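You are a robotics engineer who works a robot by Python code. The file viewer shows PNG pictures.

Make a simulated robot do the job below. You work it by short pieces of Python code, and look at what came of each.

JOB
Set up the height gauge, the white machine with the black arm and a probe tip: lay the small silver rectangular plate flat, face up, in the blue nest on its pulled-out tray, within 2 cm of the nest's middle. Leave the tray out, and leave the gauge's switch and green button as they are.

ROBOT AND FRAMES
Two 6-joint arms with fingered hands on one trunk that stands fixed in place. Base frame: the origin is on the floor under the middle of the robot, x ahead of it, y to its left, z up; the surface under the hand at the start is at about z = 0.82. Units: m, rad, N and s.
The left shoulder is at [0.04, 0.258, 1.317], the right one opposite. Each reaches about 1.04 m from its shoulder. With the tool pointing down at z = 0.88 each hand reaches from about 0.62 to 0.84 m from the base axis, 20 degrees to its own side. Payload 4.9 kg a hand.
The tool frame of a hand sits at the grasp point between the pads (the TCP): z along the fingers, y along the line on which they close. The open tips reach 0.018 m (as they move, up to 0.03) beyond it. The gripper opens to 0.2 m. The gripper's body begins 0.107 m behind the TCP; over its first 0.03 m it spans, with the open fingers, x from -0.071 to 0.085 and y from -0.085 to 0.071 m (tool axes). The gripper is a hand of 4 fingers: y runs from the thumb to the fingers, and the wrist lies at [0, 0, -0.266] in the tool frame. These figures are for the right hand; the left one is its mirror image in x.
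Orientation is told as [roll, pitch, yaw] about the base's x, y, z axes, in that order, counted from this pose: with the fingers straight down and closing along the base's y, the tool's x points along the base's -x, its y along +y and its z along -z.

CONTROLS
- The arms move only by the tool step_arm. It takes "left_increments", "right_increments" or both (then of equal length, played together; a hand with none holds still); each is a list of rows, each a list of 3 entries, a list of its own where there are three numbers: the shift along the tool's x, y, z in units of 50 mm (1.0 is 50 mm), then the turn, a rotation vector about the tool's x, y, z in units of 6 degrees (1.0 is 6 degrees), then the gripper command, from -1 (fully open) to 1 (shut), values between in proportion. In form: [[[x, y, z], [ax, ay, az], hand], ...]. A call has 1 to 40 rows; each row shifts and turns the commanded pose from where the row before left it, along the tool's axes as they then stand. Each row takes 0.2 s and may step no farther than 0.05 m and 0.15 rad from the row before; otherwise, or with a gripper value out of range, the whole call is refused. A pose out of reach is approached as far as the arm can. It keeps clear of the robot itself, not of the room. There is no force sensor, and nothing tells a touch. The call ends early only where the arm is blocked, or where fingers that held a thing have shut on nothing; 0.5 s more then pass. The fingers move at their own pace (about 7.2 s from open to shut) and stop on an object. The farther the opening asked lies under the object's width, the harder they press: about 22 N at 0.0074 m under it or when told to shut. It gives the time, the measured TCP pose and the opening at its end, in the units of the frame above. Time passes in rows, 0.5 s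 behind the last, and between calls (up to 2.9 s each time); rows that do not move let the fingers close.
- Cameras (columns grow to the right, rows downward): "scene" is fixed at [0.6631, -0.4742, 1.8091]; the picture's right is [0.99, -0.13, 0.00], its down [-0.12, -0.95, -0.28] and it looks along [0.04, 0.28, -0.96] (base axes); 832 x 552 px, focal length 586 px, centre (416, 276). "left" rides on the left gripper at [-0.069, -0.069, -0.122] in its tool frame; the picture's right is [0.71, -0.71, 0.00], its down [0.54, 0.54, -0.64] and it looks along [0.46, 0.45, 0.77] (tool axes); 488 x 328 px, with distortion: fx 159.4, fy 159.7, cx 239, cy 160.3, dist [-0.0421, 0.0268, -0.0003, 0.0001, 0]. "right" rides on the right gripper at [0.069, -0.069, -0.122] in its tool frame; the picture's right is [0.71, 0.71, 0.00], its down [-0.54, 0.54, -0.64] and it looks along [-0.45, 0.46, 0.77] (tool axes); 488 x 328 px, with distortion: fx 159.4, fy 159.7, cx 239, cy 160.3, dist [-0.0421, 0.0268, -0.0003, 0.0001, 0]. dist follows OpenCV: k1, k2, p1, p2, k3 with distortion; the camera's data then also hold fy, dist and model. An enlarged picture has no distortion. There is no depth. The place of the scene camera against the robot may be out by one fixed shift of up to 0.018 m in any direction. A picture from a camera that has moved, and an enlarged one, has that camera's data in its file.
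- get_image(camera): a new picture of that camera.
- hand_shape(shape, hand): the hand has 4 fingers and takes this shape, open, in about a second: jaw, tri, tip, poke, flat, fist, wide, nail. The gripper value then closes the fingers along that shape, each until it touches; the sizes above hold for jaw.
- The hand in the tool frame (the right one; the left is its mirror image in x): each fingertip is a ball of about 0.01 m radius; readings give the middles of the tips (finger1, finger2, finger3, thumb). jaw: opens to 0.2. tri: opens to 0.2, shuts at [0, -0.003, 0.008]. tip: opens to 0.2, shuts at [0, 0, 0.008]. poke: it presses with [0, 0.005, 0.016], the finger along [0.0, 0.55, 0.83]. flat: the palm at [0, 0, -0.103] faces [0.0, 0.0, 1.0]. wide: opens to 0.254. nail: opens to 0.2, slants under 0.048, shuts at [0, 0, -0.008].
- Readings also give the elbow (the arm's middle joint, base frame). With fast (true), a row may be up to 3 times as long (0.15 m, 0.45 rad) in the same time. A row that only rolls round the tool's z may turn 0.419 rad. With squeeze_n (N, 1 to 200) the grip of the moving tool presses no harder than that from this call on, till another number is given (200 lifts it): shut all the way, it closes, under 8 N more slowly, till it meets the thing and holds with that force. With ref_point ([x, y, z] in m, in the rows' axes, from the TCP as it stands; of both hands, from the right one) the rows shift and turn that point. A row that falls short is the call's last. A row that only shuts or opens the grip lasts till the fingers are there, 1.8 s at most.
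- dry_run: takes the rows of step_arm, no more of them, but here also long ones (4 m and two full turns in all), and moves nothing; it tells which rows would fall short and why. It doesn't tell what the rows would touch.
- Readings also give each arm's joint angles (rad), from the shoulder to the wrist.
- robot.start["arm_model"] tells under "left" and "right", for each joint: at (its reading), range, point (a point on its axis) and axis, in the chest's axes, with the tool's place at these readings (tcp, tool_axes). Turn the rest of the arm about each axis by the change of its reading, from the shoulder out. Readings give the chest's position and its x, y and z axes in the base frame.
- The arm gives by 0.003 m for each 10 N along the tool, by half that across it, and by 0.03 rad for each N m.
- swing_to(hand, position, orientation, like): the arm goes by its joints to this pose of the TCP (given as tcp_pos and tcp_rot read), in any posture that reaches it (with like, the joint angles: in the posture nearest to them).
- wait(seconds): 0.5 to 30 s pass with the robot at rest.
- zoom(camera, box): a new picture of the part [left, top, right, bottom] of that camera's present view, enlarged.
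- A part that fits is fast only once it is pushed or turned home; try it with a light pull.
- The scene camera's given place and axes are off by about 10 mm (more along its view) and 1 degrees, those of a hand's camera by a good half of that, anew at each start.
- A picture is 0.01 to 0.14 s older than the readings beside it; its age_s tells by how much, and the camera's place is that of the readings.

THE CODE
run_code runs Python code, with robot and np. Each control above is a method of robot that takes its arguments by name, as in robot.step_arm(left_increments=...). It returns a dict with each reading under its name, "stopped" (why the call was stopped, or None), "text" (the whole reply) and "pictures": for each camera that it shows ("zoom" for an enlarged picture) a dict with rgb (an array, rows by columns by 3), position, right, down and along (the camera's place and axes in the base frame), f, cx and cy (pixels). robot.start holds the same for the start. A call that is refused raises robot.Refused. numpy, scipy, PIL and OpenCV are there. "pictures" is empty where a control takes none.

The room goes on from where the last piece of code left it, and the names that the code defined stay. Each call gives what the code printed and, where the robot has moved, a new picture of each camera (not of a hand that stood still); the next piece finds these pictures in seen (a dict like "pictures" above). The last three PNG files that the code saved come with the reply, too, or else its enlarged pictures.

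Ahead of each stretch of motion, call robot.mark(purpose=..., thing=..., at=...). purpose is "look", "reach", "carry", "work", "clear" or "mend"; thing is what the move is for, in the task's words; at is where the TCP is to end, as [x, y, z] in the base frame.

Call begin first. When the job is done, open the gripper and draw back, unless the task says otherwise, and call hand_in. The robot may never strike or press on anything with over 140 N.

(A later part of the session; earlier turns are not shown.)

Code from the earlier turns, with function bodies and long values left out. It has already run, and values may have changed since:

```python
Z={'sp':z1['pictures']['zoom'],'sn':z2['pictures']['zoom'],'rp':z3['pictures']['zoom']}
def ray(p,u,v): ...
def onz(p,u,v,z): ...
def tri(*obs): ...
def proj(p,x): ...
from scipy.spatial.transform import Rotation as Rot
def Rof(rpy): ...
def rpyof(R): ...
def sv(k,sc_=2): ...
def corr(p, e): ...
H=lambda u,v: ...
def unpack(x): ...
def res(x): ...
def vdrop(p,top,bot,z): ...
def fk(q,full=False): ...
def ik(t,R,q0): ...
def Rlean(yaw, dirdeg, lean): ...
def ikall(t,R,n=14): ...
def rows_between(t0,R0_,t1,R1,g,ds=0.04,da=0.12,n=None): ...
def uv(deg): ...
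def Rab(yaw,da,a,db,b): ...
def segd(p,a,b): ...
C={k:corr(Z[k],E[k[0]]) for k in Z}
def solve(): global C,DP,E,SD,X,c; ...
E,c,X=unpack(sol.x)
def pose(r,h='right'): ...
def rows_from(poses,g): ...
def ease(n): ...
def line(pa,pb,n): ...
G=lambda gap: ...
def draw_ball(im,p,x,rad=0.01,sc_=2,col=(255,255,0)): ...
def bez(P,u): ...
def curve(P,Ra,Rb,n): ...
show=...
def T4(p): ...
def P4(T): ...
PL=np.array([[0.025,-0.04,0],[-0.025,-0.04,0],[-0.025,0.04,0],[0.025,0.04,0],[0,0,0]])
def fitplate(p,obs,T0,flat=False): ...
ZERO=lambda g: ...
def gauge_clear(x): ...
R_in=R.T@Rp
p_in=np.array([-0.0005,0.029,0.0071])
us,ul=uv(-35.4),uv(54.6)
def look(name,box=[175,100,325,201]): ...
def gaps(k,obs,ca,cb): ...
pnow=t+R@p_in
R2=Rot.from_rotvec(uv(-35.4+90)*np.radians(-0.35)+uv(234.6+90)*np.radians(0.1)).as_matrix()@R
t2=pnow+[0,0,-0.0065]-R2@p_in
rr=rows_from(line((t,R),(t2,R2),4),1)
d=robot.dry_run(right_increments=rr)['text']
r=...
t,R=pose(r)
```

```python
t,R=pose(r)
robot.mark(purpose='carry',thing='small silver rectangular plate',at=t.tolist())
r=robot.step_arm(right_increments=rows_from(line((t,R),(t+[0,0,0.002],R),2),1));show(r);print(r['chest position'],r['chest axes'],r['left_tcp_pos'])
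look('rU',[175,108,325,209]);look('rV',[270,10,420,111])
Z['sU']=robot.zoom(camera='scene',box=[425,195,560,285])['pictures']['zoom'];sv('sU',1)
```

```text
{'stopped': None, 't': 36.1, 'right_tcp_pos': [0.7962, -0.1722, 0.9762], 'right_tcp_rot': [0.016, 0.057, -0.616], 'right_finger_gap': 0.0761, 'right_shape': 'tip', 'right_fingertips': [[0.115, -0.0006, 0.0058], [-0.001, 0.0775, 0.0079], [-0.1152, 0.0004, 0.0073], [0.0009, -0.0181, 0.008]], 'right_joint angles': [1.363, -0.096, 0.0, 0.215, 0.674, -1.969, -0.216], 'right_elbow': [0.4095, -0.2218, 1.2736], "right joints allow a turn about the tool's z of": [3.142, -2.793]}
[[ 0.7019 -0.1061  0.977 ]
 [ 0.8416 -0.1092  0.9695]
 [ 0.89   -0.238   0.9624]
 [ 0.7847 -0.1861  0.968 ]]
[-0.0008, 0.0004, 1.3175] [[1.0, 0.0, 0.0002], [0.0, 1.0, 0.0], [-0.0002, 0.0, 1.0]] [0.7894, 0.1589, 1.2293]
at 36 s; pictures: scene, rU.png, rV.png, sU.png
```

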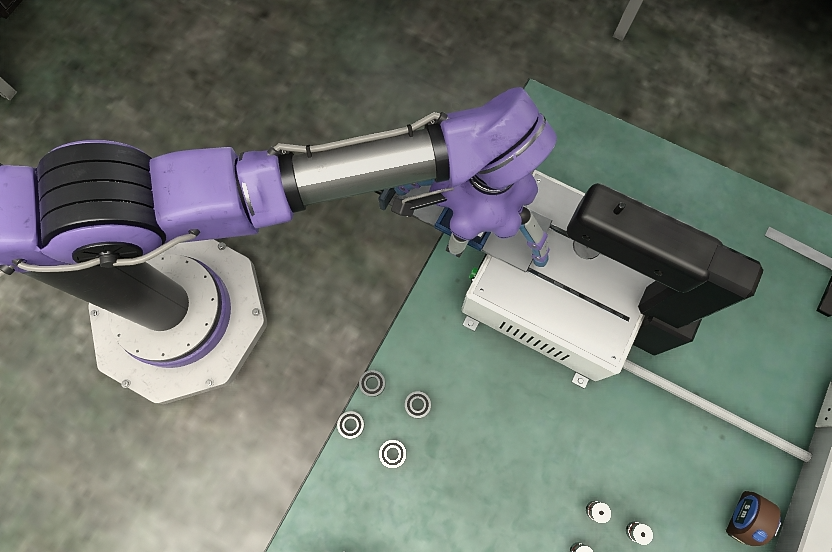

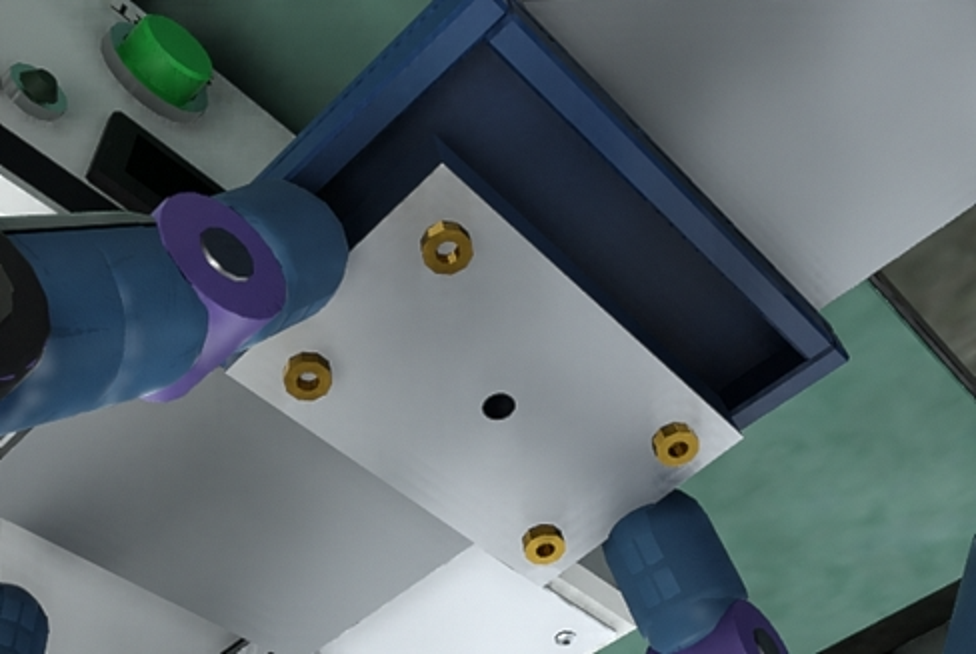

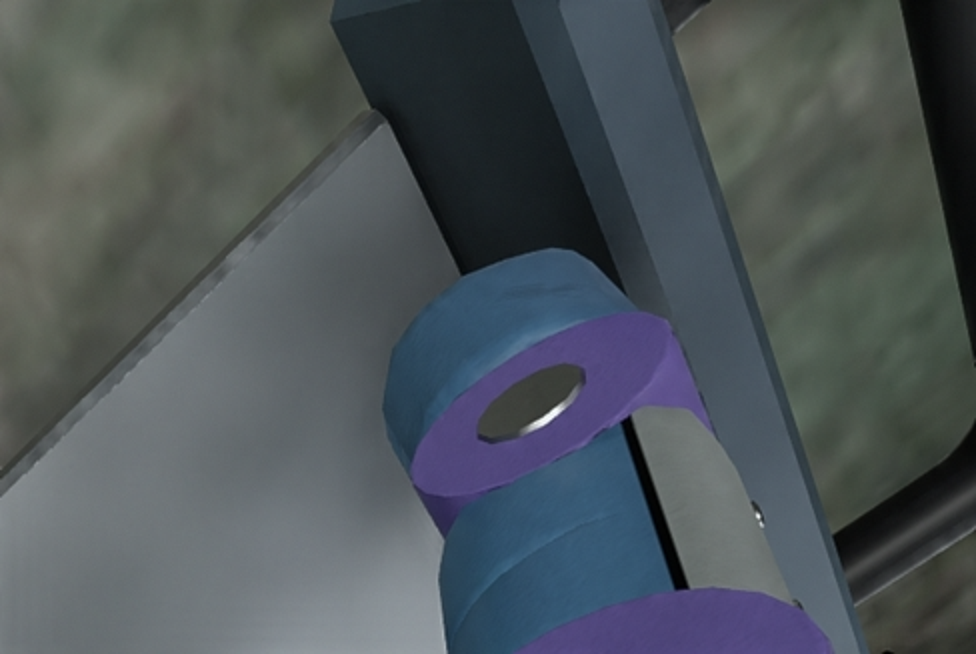

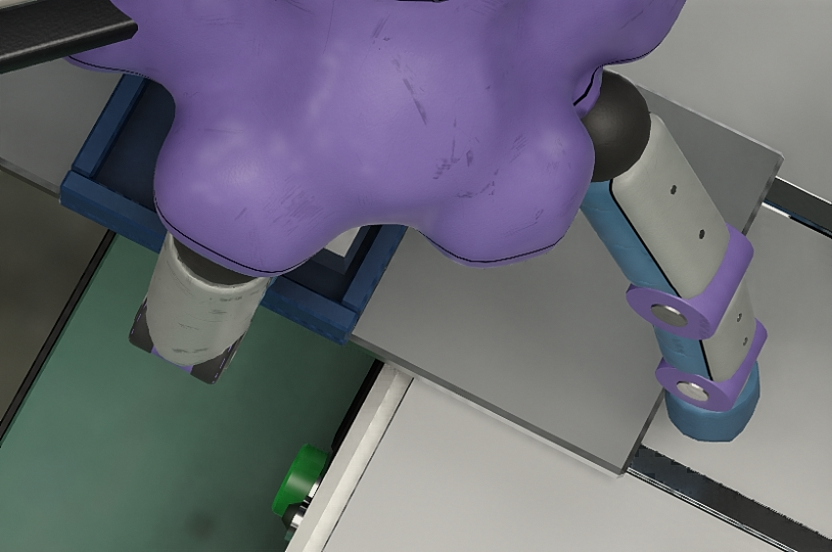

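```python
t,R=pose(r)
o4={0:(442.5,163),1:(226,372),3:(743,437),4:(499,406)}
gaps('rU',o4,(486,39),(808,362))
x,Rp,e=fitplate(C['rU'],o4,(t+R@p_in,R@R_in));bot=np.array([x+Rp@(PL[i]+[0,0,0.012]) for i in range(4)])
zz=x[2]-0.0125;a=onz(C['rU'],*H(486,39),zz);b=onz(C['rU'],*H(808,362),zz)
al=(bot-a)@ul;ac=(bot-a)@us;print(al,ac)
if al.min()>0.002 and al.max()<0.088 and ac.max()<0.0672:
    dz=np.cumsum([0,0.0012,0.001,0.0025,0.004,0.006,0.007,0.005]);ds=np.cumsum([0,-0.0005,-0.0003,0,0,-0.001,-0.003,-0.004])
    path=[(t+[0,0,z_]+us*s_,R) for z_,s_ in zip(dz,ds)]
    robot.mark(purpose='clear',thing='small silver rectangular plate',at=path[-1][0].tolist())
    r=robot.step_arm(right_increments=rows_from(path,-1));show(r)
    look('rW',[175,95,325,196]);Z['sW']=robot.zoom(camera='scene',box=[425,195,560,285])['pictures']['zoom'];sv('sW',1)
```

```text
plate [ 0.8117 -0.1469  0.9706] [  1.9105  -5.7809 -35.9454] 0.10087395006564748 [0.0017 0.0295 0.0061]
bottom z [0.9549 0.9599 0.9625 0.9575]
0.956 L 0.092 54.28 along [0.0058 0.0056 0.0855 0.0857] across [0.0165 0.0662 0.0663 0.0165]
0.958 L 0.0908 54.28 along [0.0066 0.0064 0.0863 0.0865] across [0.0169 0.0666 0.0666 0.0169]
0.96 L 0.0895 54.28 along [0.0073 0.0071 0.0871 0.0873] across [0.0172 0.067  0.067  0.0173]
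[0.0065 0.006  0.086  0.0865] [0.0169 0.0667 0.0672 0.0174]
{'stopped': None, 't': 38.0, 'right_tcp_pos': [0.7893, -0.1673, 1.0016], 'right_tcp_rot': [0.02, 0.059, -0.612], 'right_finger_gap': 0.1995, 'right_shape': 'tip', 'right_fingertips': [[0.1443, 0.0001, -0.0124], [-0.0004, 0.1089, 0.0076], [-0.1458, 0.0006, -0.013], [0.0005, -0.11, 0.0081]], 'right_joint angles': [1.257, -0.105, 0.0, 0.48, 0.803, -2.206, -0.073], 'right_elbow': [0.4021, -0.2195, 1.2343], "right joints allow a turn about the tool's z of": [2.967, -2.793]}
[[ 0.6719 -0.0851  1.0225]
 [ 0.852  -0.0781  0.9962]
 [ 0.9093 -0.2511  1.006 ]
 [ 0.7253 -0.2565  0.9913]]
at 38 s; pictures: scene, right, rW.png, sW.png
```

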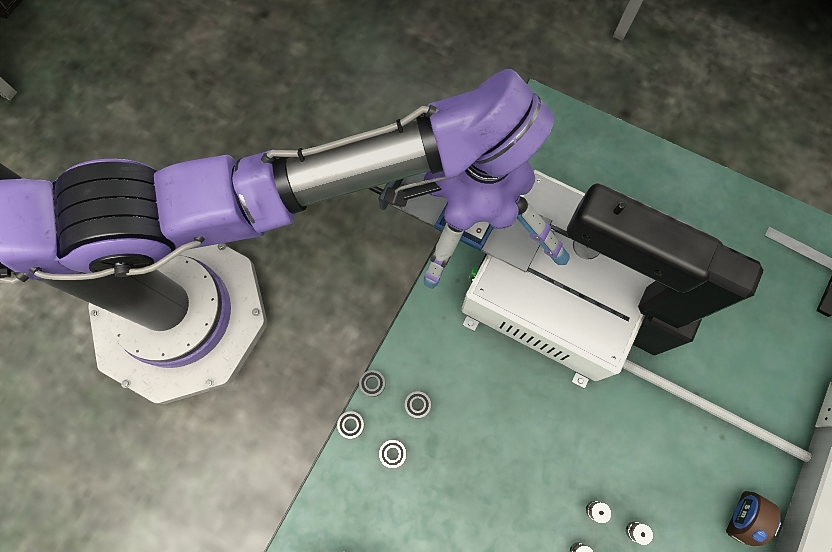

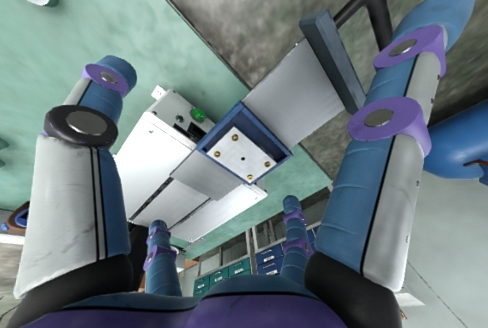

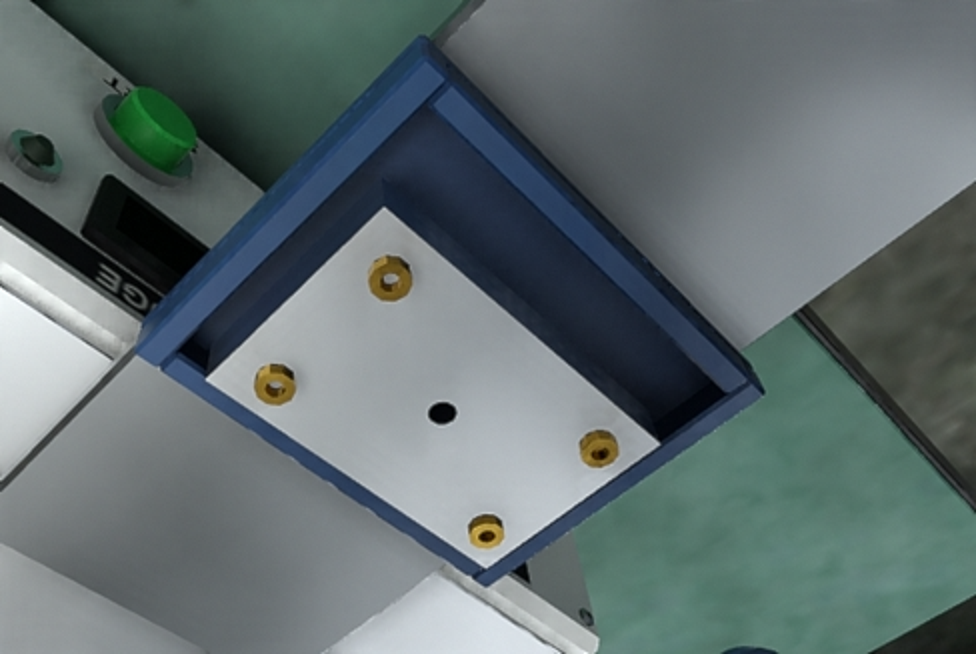

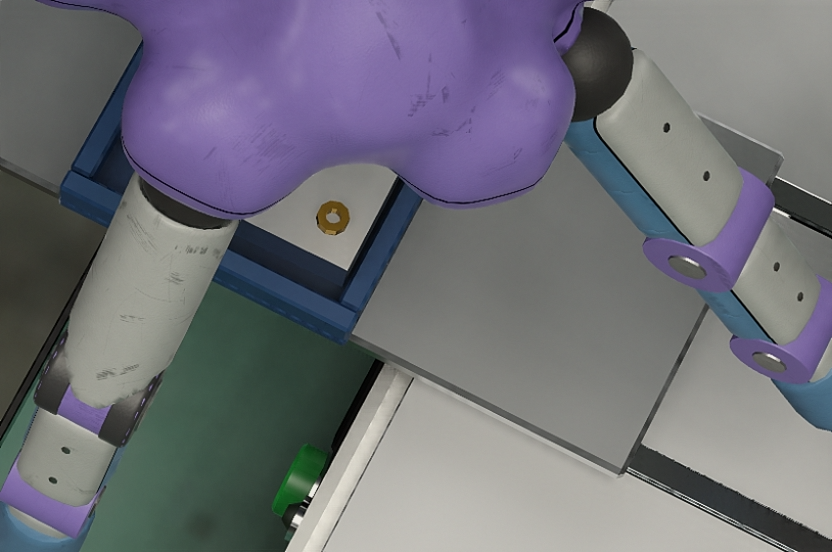

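```python
t,R=pose(r)
o5={0:(384.5,207),1:(205,378.5),2:(486,569),3:(662,443),4:(442,412.5)}
gaps('rW',o5,(426,101),(727,394))
x,Rp,e=fitplate(C['rW'],o5,(t+R@p_in,R@R_in));tilt=np.degrees(np.arccos(-Rp[2,2]));print('tilt',tilt)
Re=Rab(-35.3,180,18,0,0);te=np.array([0.70,-0.27,1.07])
path=curve([t,t+np.array([-0.05,0.0,0.04]),te],R,Re,9)
feat=np.array(r['right_fingertips']+[[-0.115,0,-0.055],[-0.085,0,-0.095],[0,0.09,-0.05],[0.069,-0.069,-0.122]])
q=np.array(r['right_joint angles']);ok=True
for tt,RR in path:
    q,e=ik(tt,RR,q);cl=np.array([gauge_clear(tt+RR@f) for f in feat]);print(tt.round(3),q.round(2),round(e,4),cl.round(3));ok&=e<1e-3
cl0=[min(gauge_clear(tt+RR@f) for f in feat) for tt,RR in path]
rr=rows_from(path,-1);d=robot.dry_run(right_increments=rr)['text'];print(d)
if ok and tilt<2 and 'fall short' not in d and min(cl0[1:])>=cl0[0]:
    robot.mark(purpose='clear',thing='small silver rectangular plate',at=te.tolist())
    r=robot.step_arm(right_increments=rr);show(r)
    Z['sX']=robot.zoom(camera='scene',box=[360,130,600,290])['pictures']['zoom'];sv('sX',1)
```

```text
plate [ 0.8137 -0.1473  0.9637] [ -0.1457   0.324  -34.9069] 0.519795259759988 [-0.0107  0.0296  0.0379]
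bottom z [0.952  0.9517 0.9515 0.9518]
0.956 L 0.0914 54.52 along [0.0054 0.0059 0.0859 0.0854] across [0.016  0.066  0.0652 0.0152]
0.958 L 0.0903 54.52 along [0.006  0.0066 0.0865 0.086 ] across [0.0165 0.0665 0.0657 0.0157]
0.96 L 0.0892 54.52 along [0.0067 0.0072 0.0872 0.0867] across [0.0169 0.0669 0.0661 0.0161]
tilt 0.3552987926891948
[ 0.789 -0.167  1.002] [ 1.25 -0.11  0.    0.49  0.81 -2.22 -0.07] 0.0 [0.046 0.048 0.015 0.079 0.029 0.043 0.096 0.166]
[ 0.783 -0.168  1.006] [ 1.17 -0.11  0.    0.65  0.86 -2.32 -0.  ] 0.0 [0.049 0.051 0.012 0.085 0.031 0.05  0.101 0.168]
[ 0.774 -0.17   1.014] [ 1.09 -0.12  0.    0.82  0.92 -2.43  0.07] 0.0 [0.052 0.057 0.021 0.096 0.033 0.06  0.11  0.171]
[ 0.762 -0.176  1.023] [ 1.01 -0.12  0.    1.    0.98 -2.54  0.14] 0.0 [0.055 0.065 0.035 0.109 0.044 0.074 0.121 0.179]
[ 0.749 -0.186  1.034] [ 0.94 -0.11  0.    1.16  1.03 -2.63  0.2 ] 0.0 [0.059 0.078 0.044 0.123 0.061 0.09  0.133 0.189]
[ 0.735 -0.201  1.044] [ 0.88 -0.1   0.    1.3   1.09 -2.7   0.24] 0.0 [0.068 0.09  0.059 0.138 0.08  0.108 0.145 0.203]
[ 0.723 -0.22   1.053] [ 0.82 -0.07  0.    1.42  1.15 -2.76  0.27] 0.0 [0.081 0.102 0.081 0.154 0.101 0.127 0.156 0.22 ]
[ 0.713 -0.24   1.061] [ 0.78 -0.04  0.    1.52  1.21 -2.8   0.29] 0.0 [0.097 0.112 0.104 0.171 0.122 0.147 0.165 0.237]
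[ 0.705 -0.258  1.066] [ 0.75  0.    0.    1.59  1.26 -2.81  0.3 ] 0.0 [0.112 0.12  0.124 0.185 0.14  0.164 0.168 0.252]
[ 0.7  -0.27  1.07] [ 0.74  0.03  0.    1.63  1.28 -2.81  0.3 ] 0.0 [0.123 0.124 0.137 0.195 0.153 0.175 0.17  0.263]
every row is in reach
right fingertips at the last pose, as now bent (base frame): [[0.585, -0.187, 1.045], [0.763, -0.181, 1.082], [0.81, -0.354, 1.119], [0.643, -0.36, 1.042]]
at 38 s; pictures: scene
```

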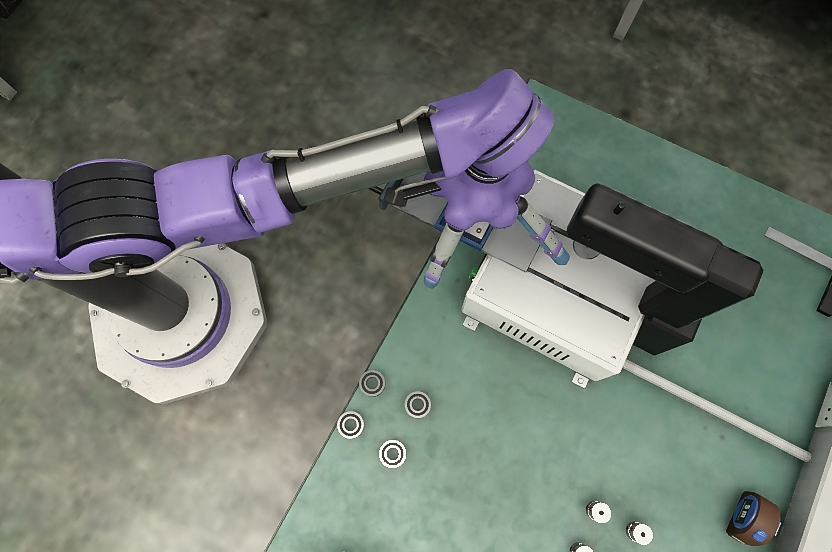

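```python
te=np.array([0.69,-0.31,1.06])
path=curve([t,t+np.array([-0.065,-0.035,0.01]),te],R,Re,9)
q=np.array(r['right_joint angles']);ok=True
for tt,RR in path:
    q,e=ik(tt,RR,q);ok&=e<1e-3
cl0=[min(gauge_clear(tt+RR@f) for f in feat) for tt,RR in path];print(np.round(cl0,3),q)
rr=rows_from(path,-1);d=robot.dry_run(right_increments=rr)['text'];print(d)
if ok and 'fall short' not in d and min(cl0[1:])>=cl0[0]:
    robot.mark(purpose='clear',thing='small silver rectangular plate',at=te.tolist())
    r=robot.step_arm(right_increments=rr);show(r)
    Z['sX']=robot.zoom(camera='scene',box=[360,130,600,290])['pictures']['zoom'];sv('sX',1)
    look('rX',[175,120,345,234])
```

```text
[0.015 0.017 0.03  0.043 0.053 0.072 0.085 0.097 0.111 0.122] [ 0.6971  0.1399  0.      1.6578  1.3692 -2.7837  0.2827]
every row is in reach
right fingertips at the last pose, as now bent (base frame): [[0.575, -0.227, 1.035], [0.753, -0.221, 1.072], [0.8, -0.394, 1.109], [0.633, -0.4, 1.032]]
{'stopped': None, 't': 40.3, 'right_tcp_pos': [0.6906, -0.3101, 1.0593], 'right_tcp_rot': [0.188, -0.251, -0.639], 'right_finger_gap': 0.1995, 'right_shape': 'tip', 'right_fingertips': [[0.1436, -0.0002, -0.0108], [-0.0004, 0.1089, 0.0076], [-0.1458, 0.0006, -0.013], [0.0005, -0.11, 0.0081]], 'right_joint angles': [0.7, 0.141, 0.0, 1.653, 1.375, -2.782, 0.281], 'right_elbow': [0.3006, -0.3096, 1.0555], "right joints allow a turn about the tool's z of": [2.618, -3.142]}
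[[ 0.5755 -0.2274  1.0339]
 [ 0.753  -0.2214  1.0719]
 [ 0.8003 -0.3939  1.108 ]
 [ 0.6324 -0.3996  1.0316]]
at 40 s; pictures: scene, right, sX.png, rX.png
```

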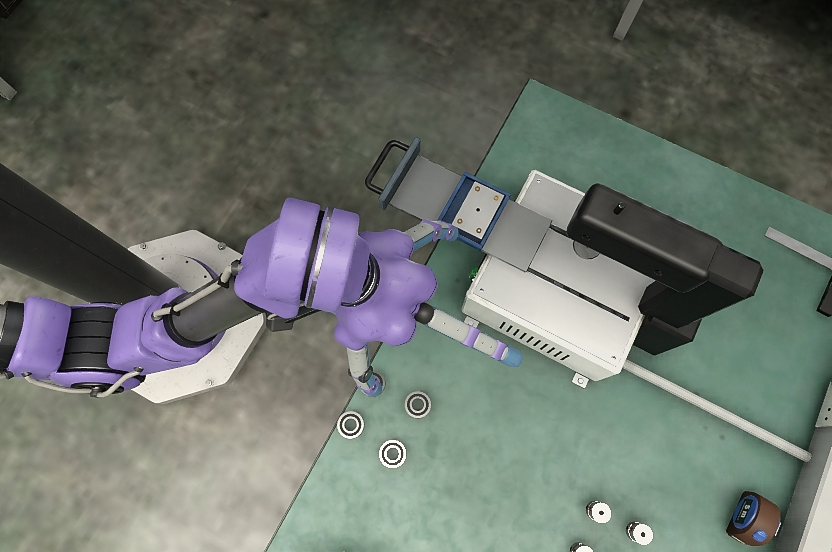

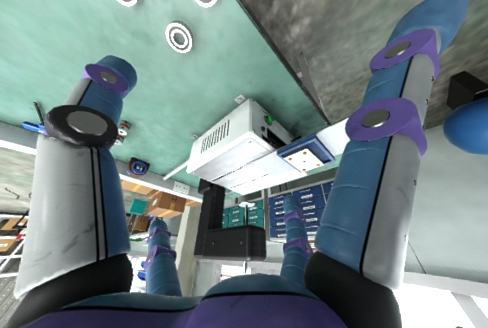

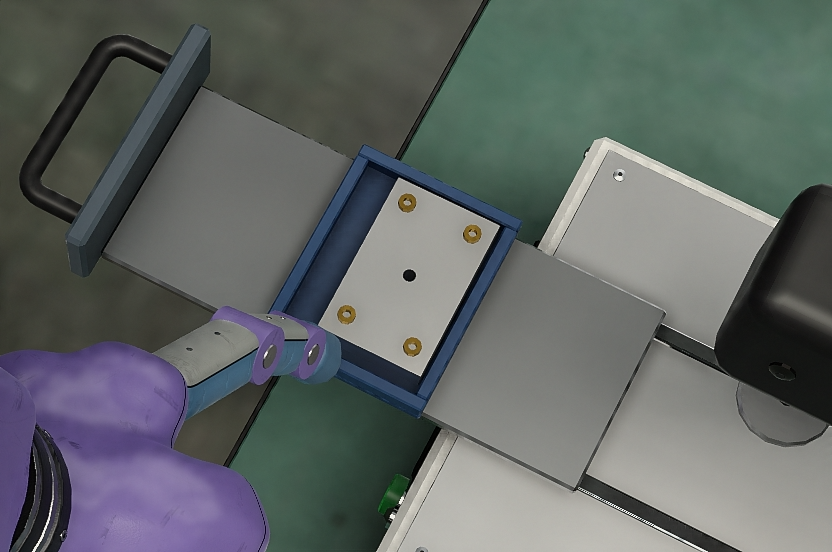

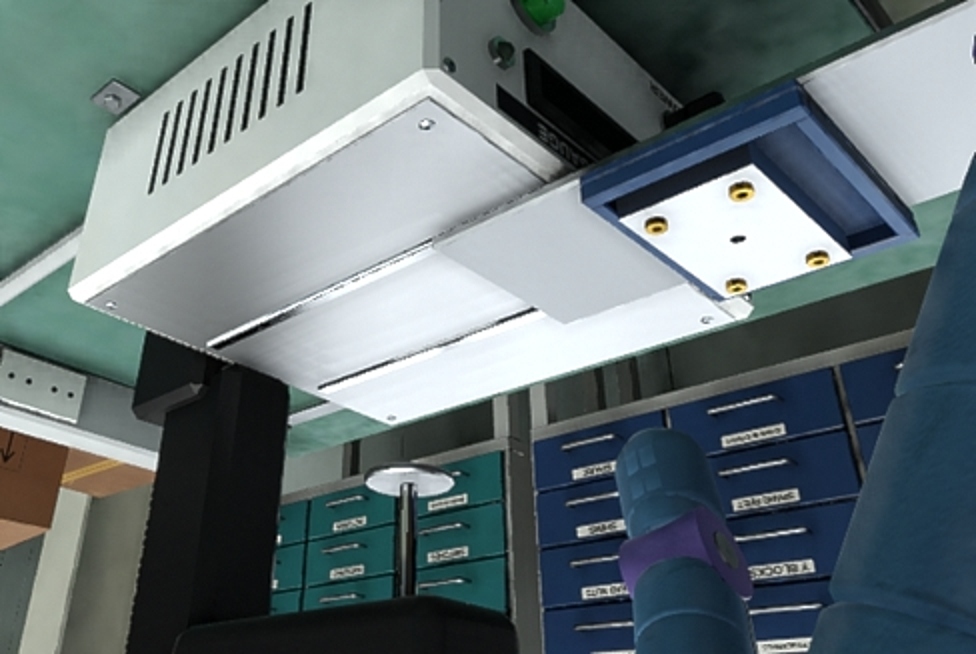

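```python
cX=corr(Z['sX'],E['s'])
m=np.array([onz(C['sn2'],*q,0.9585) for q in [(371,54),(632,182),(464,503),(200,367)]]).mean(0)
p=onz(cX,409,275.5,0.9635);print(m,p,np.linalg.norm((p-m)[:2]))
```

```text
[ 0.8055 -0.1445  0.9585] [ 0.8119 -0.1476  0.9635] 0.0071315462380710385
at 40 s; pictures: none, as the robot has not moved
```

Request:
hand_in()

```text
Handed in.
```

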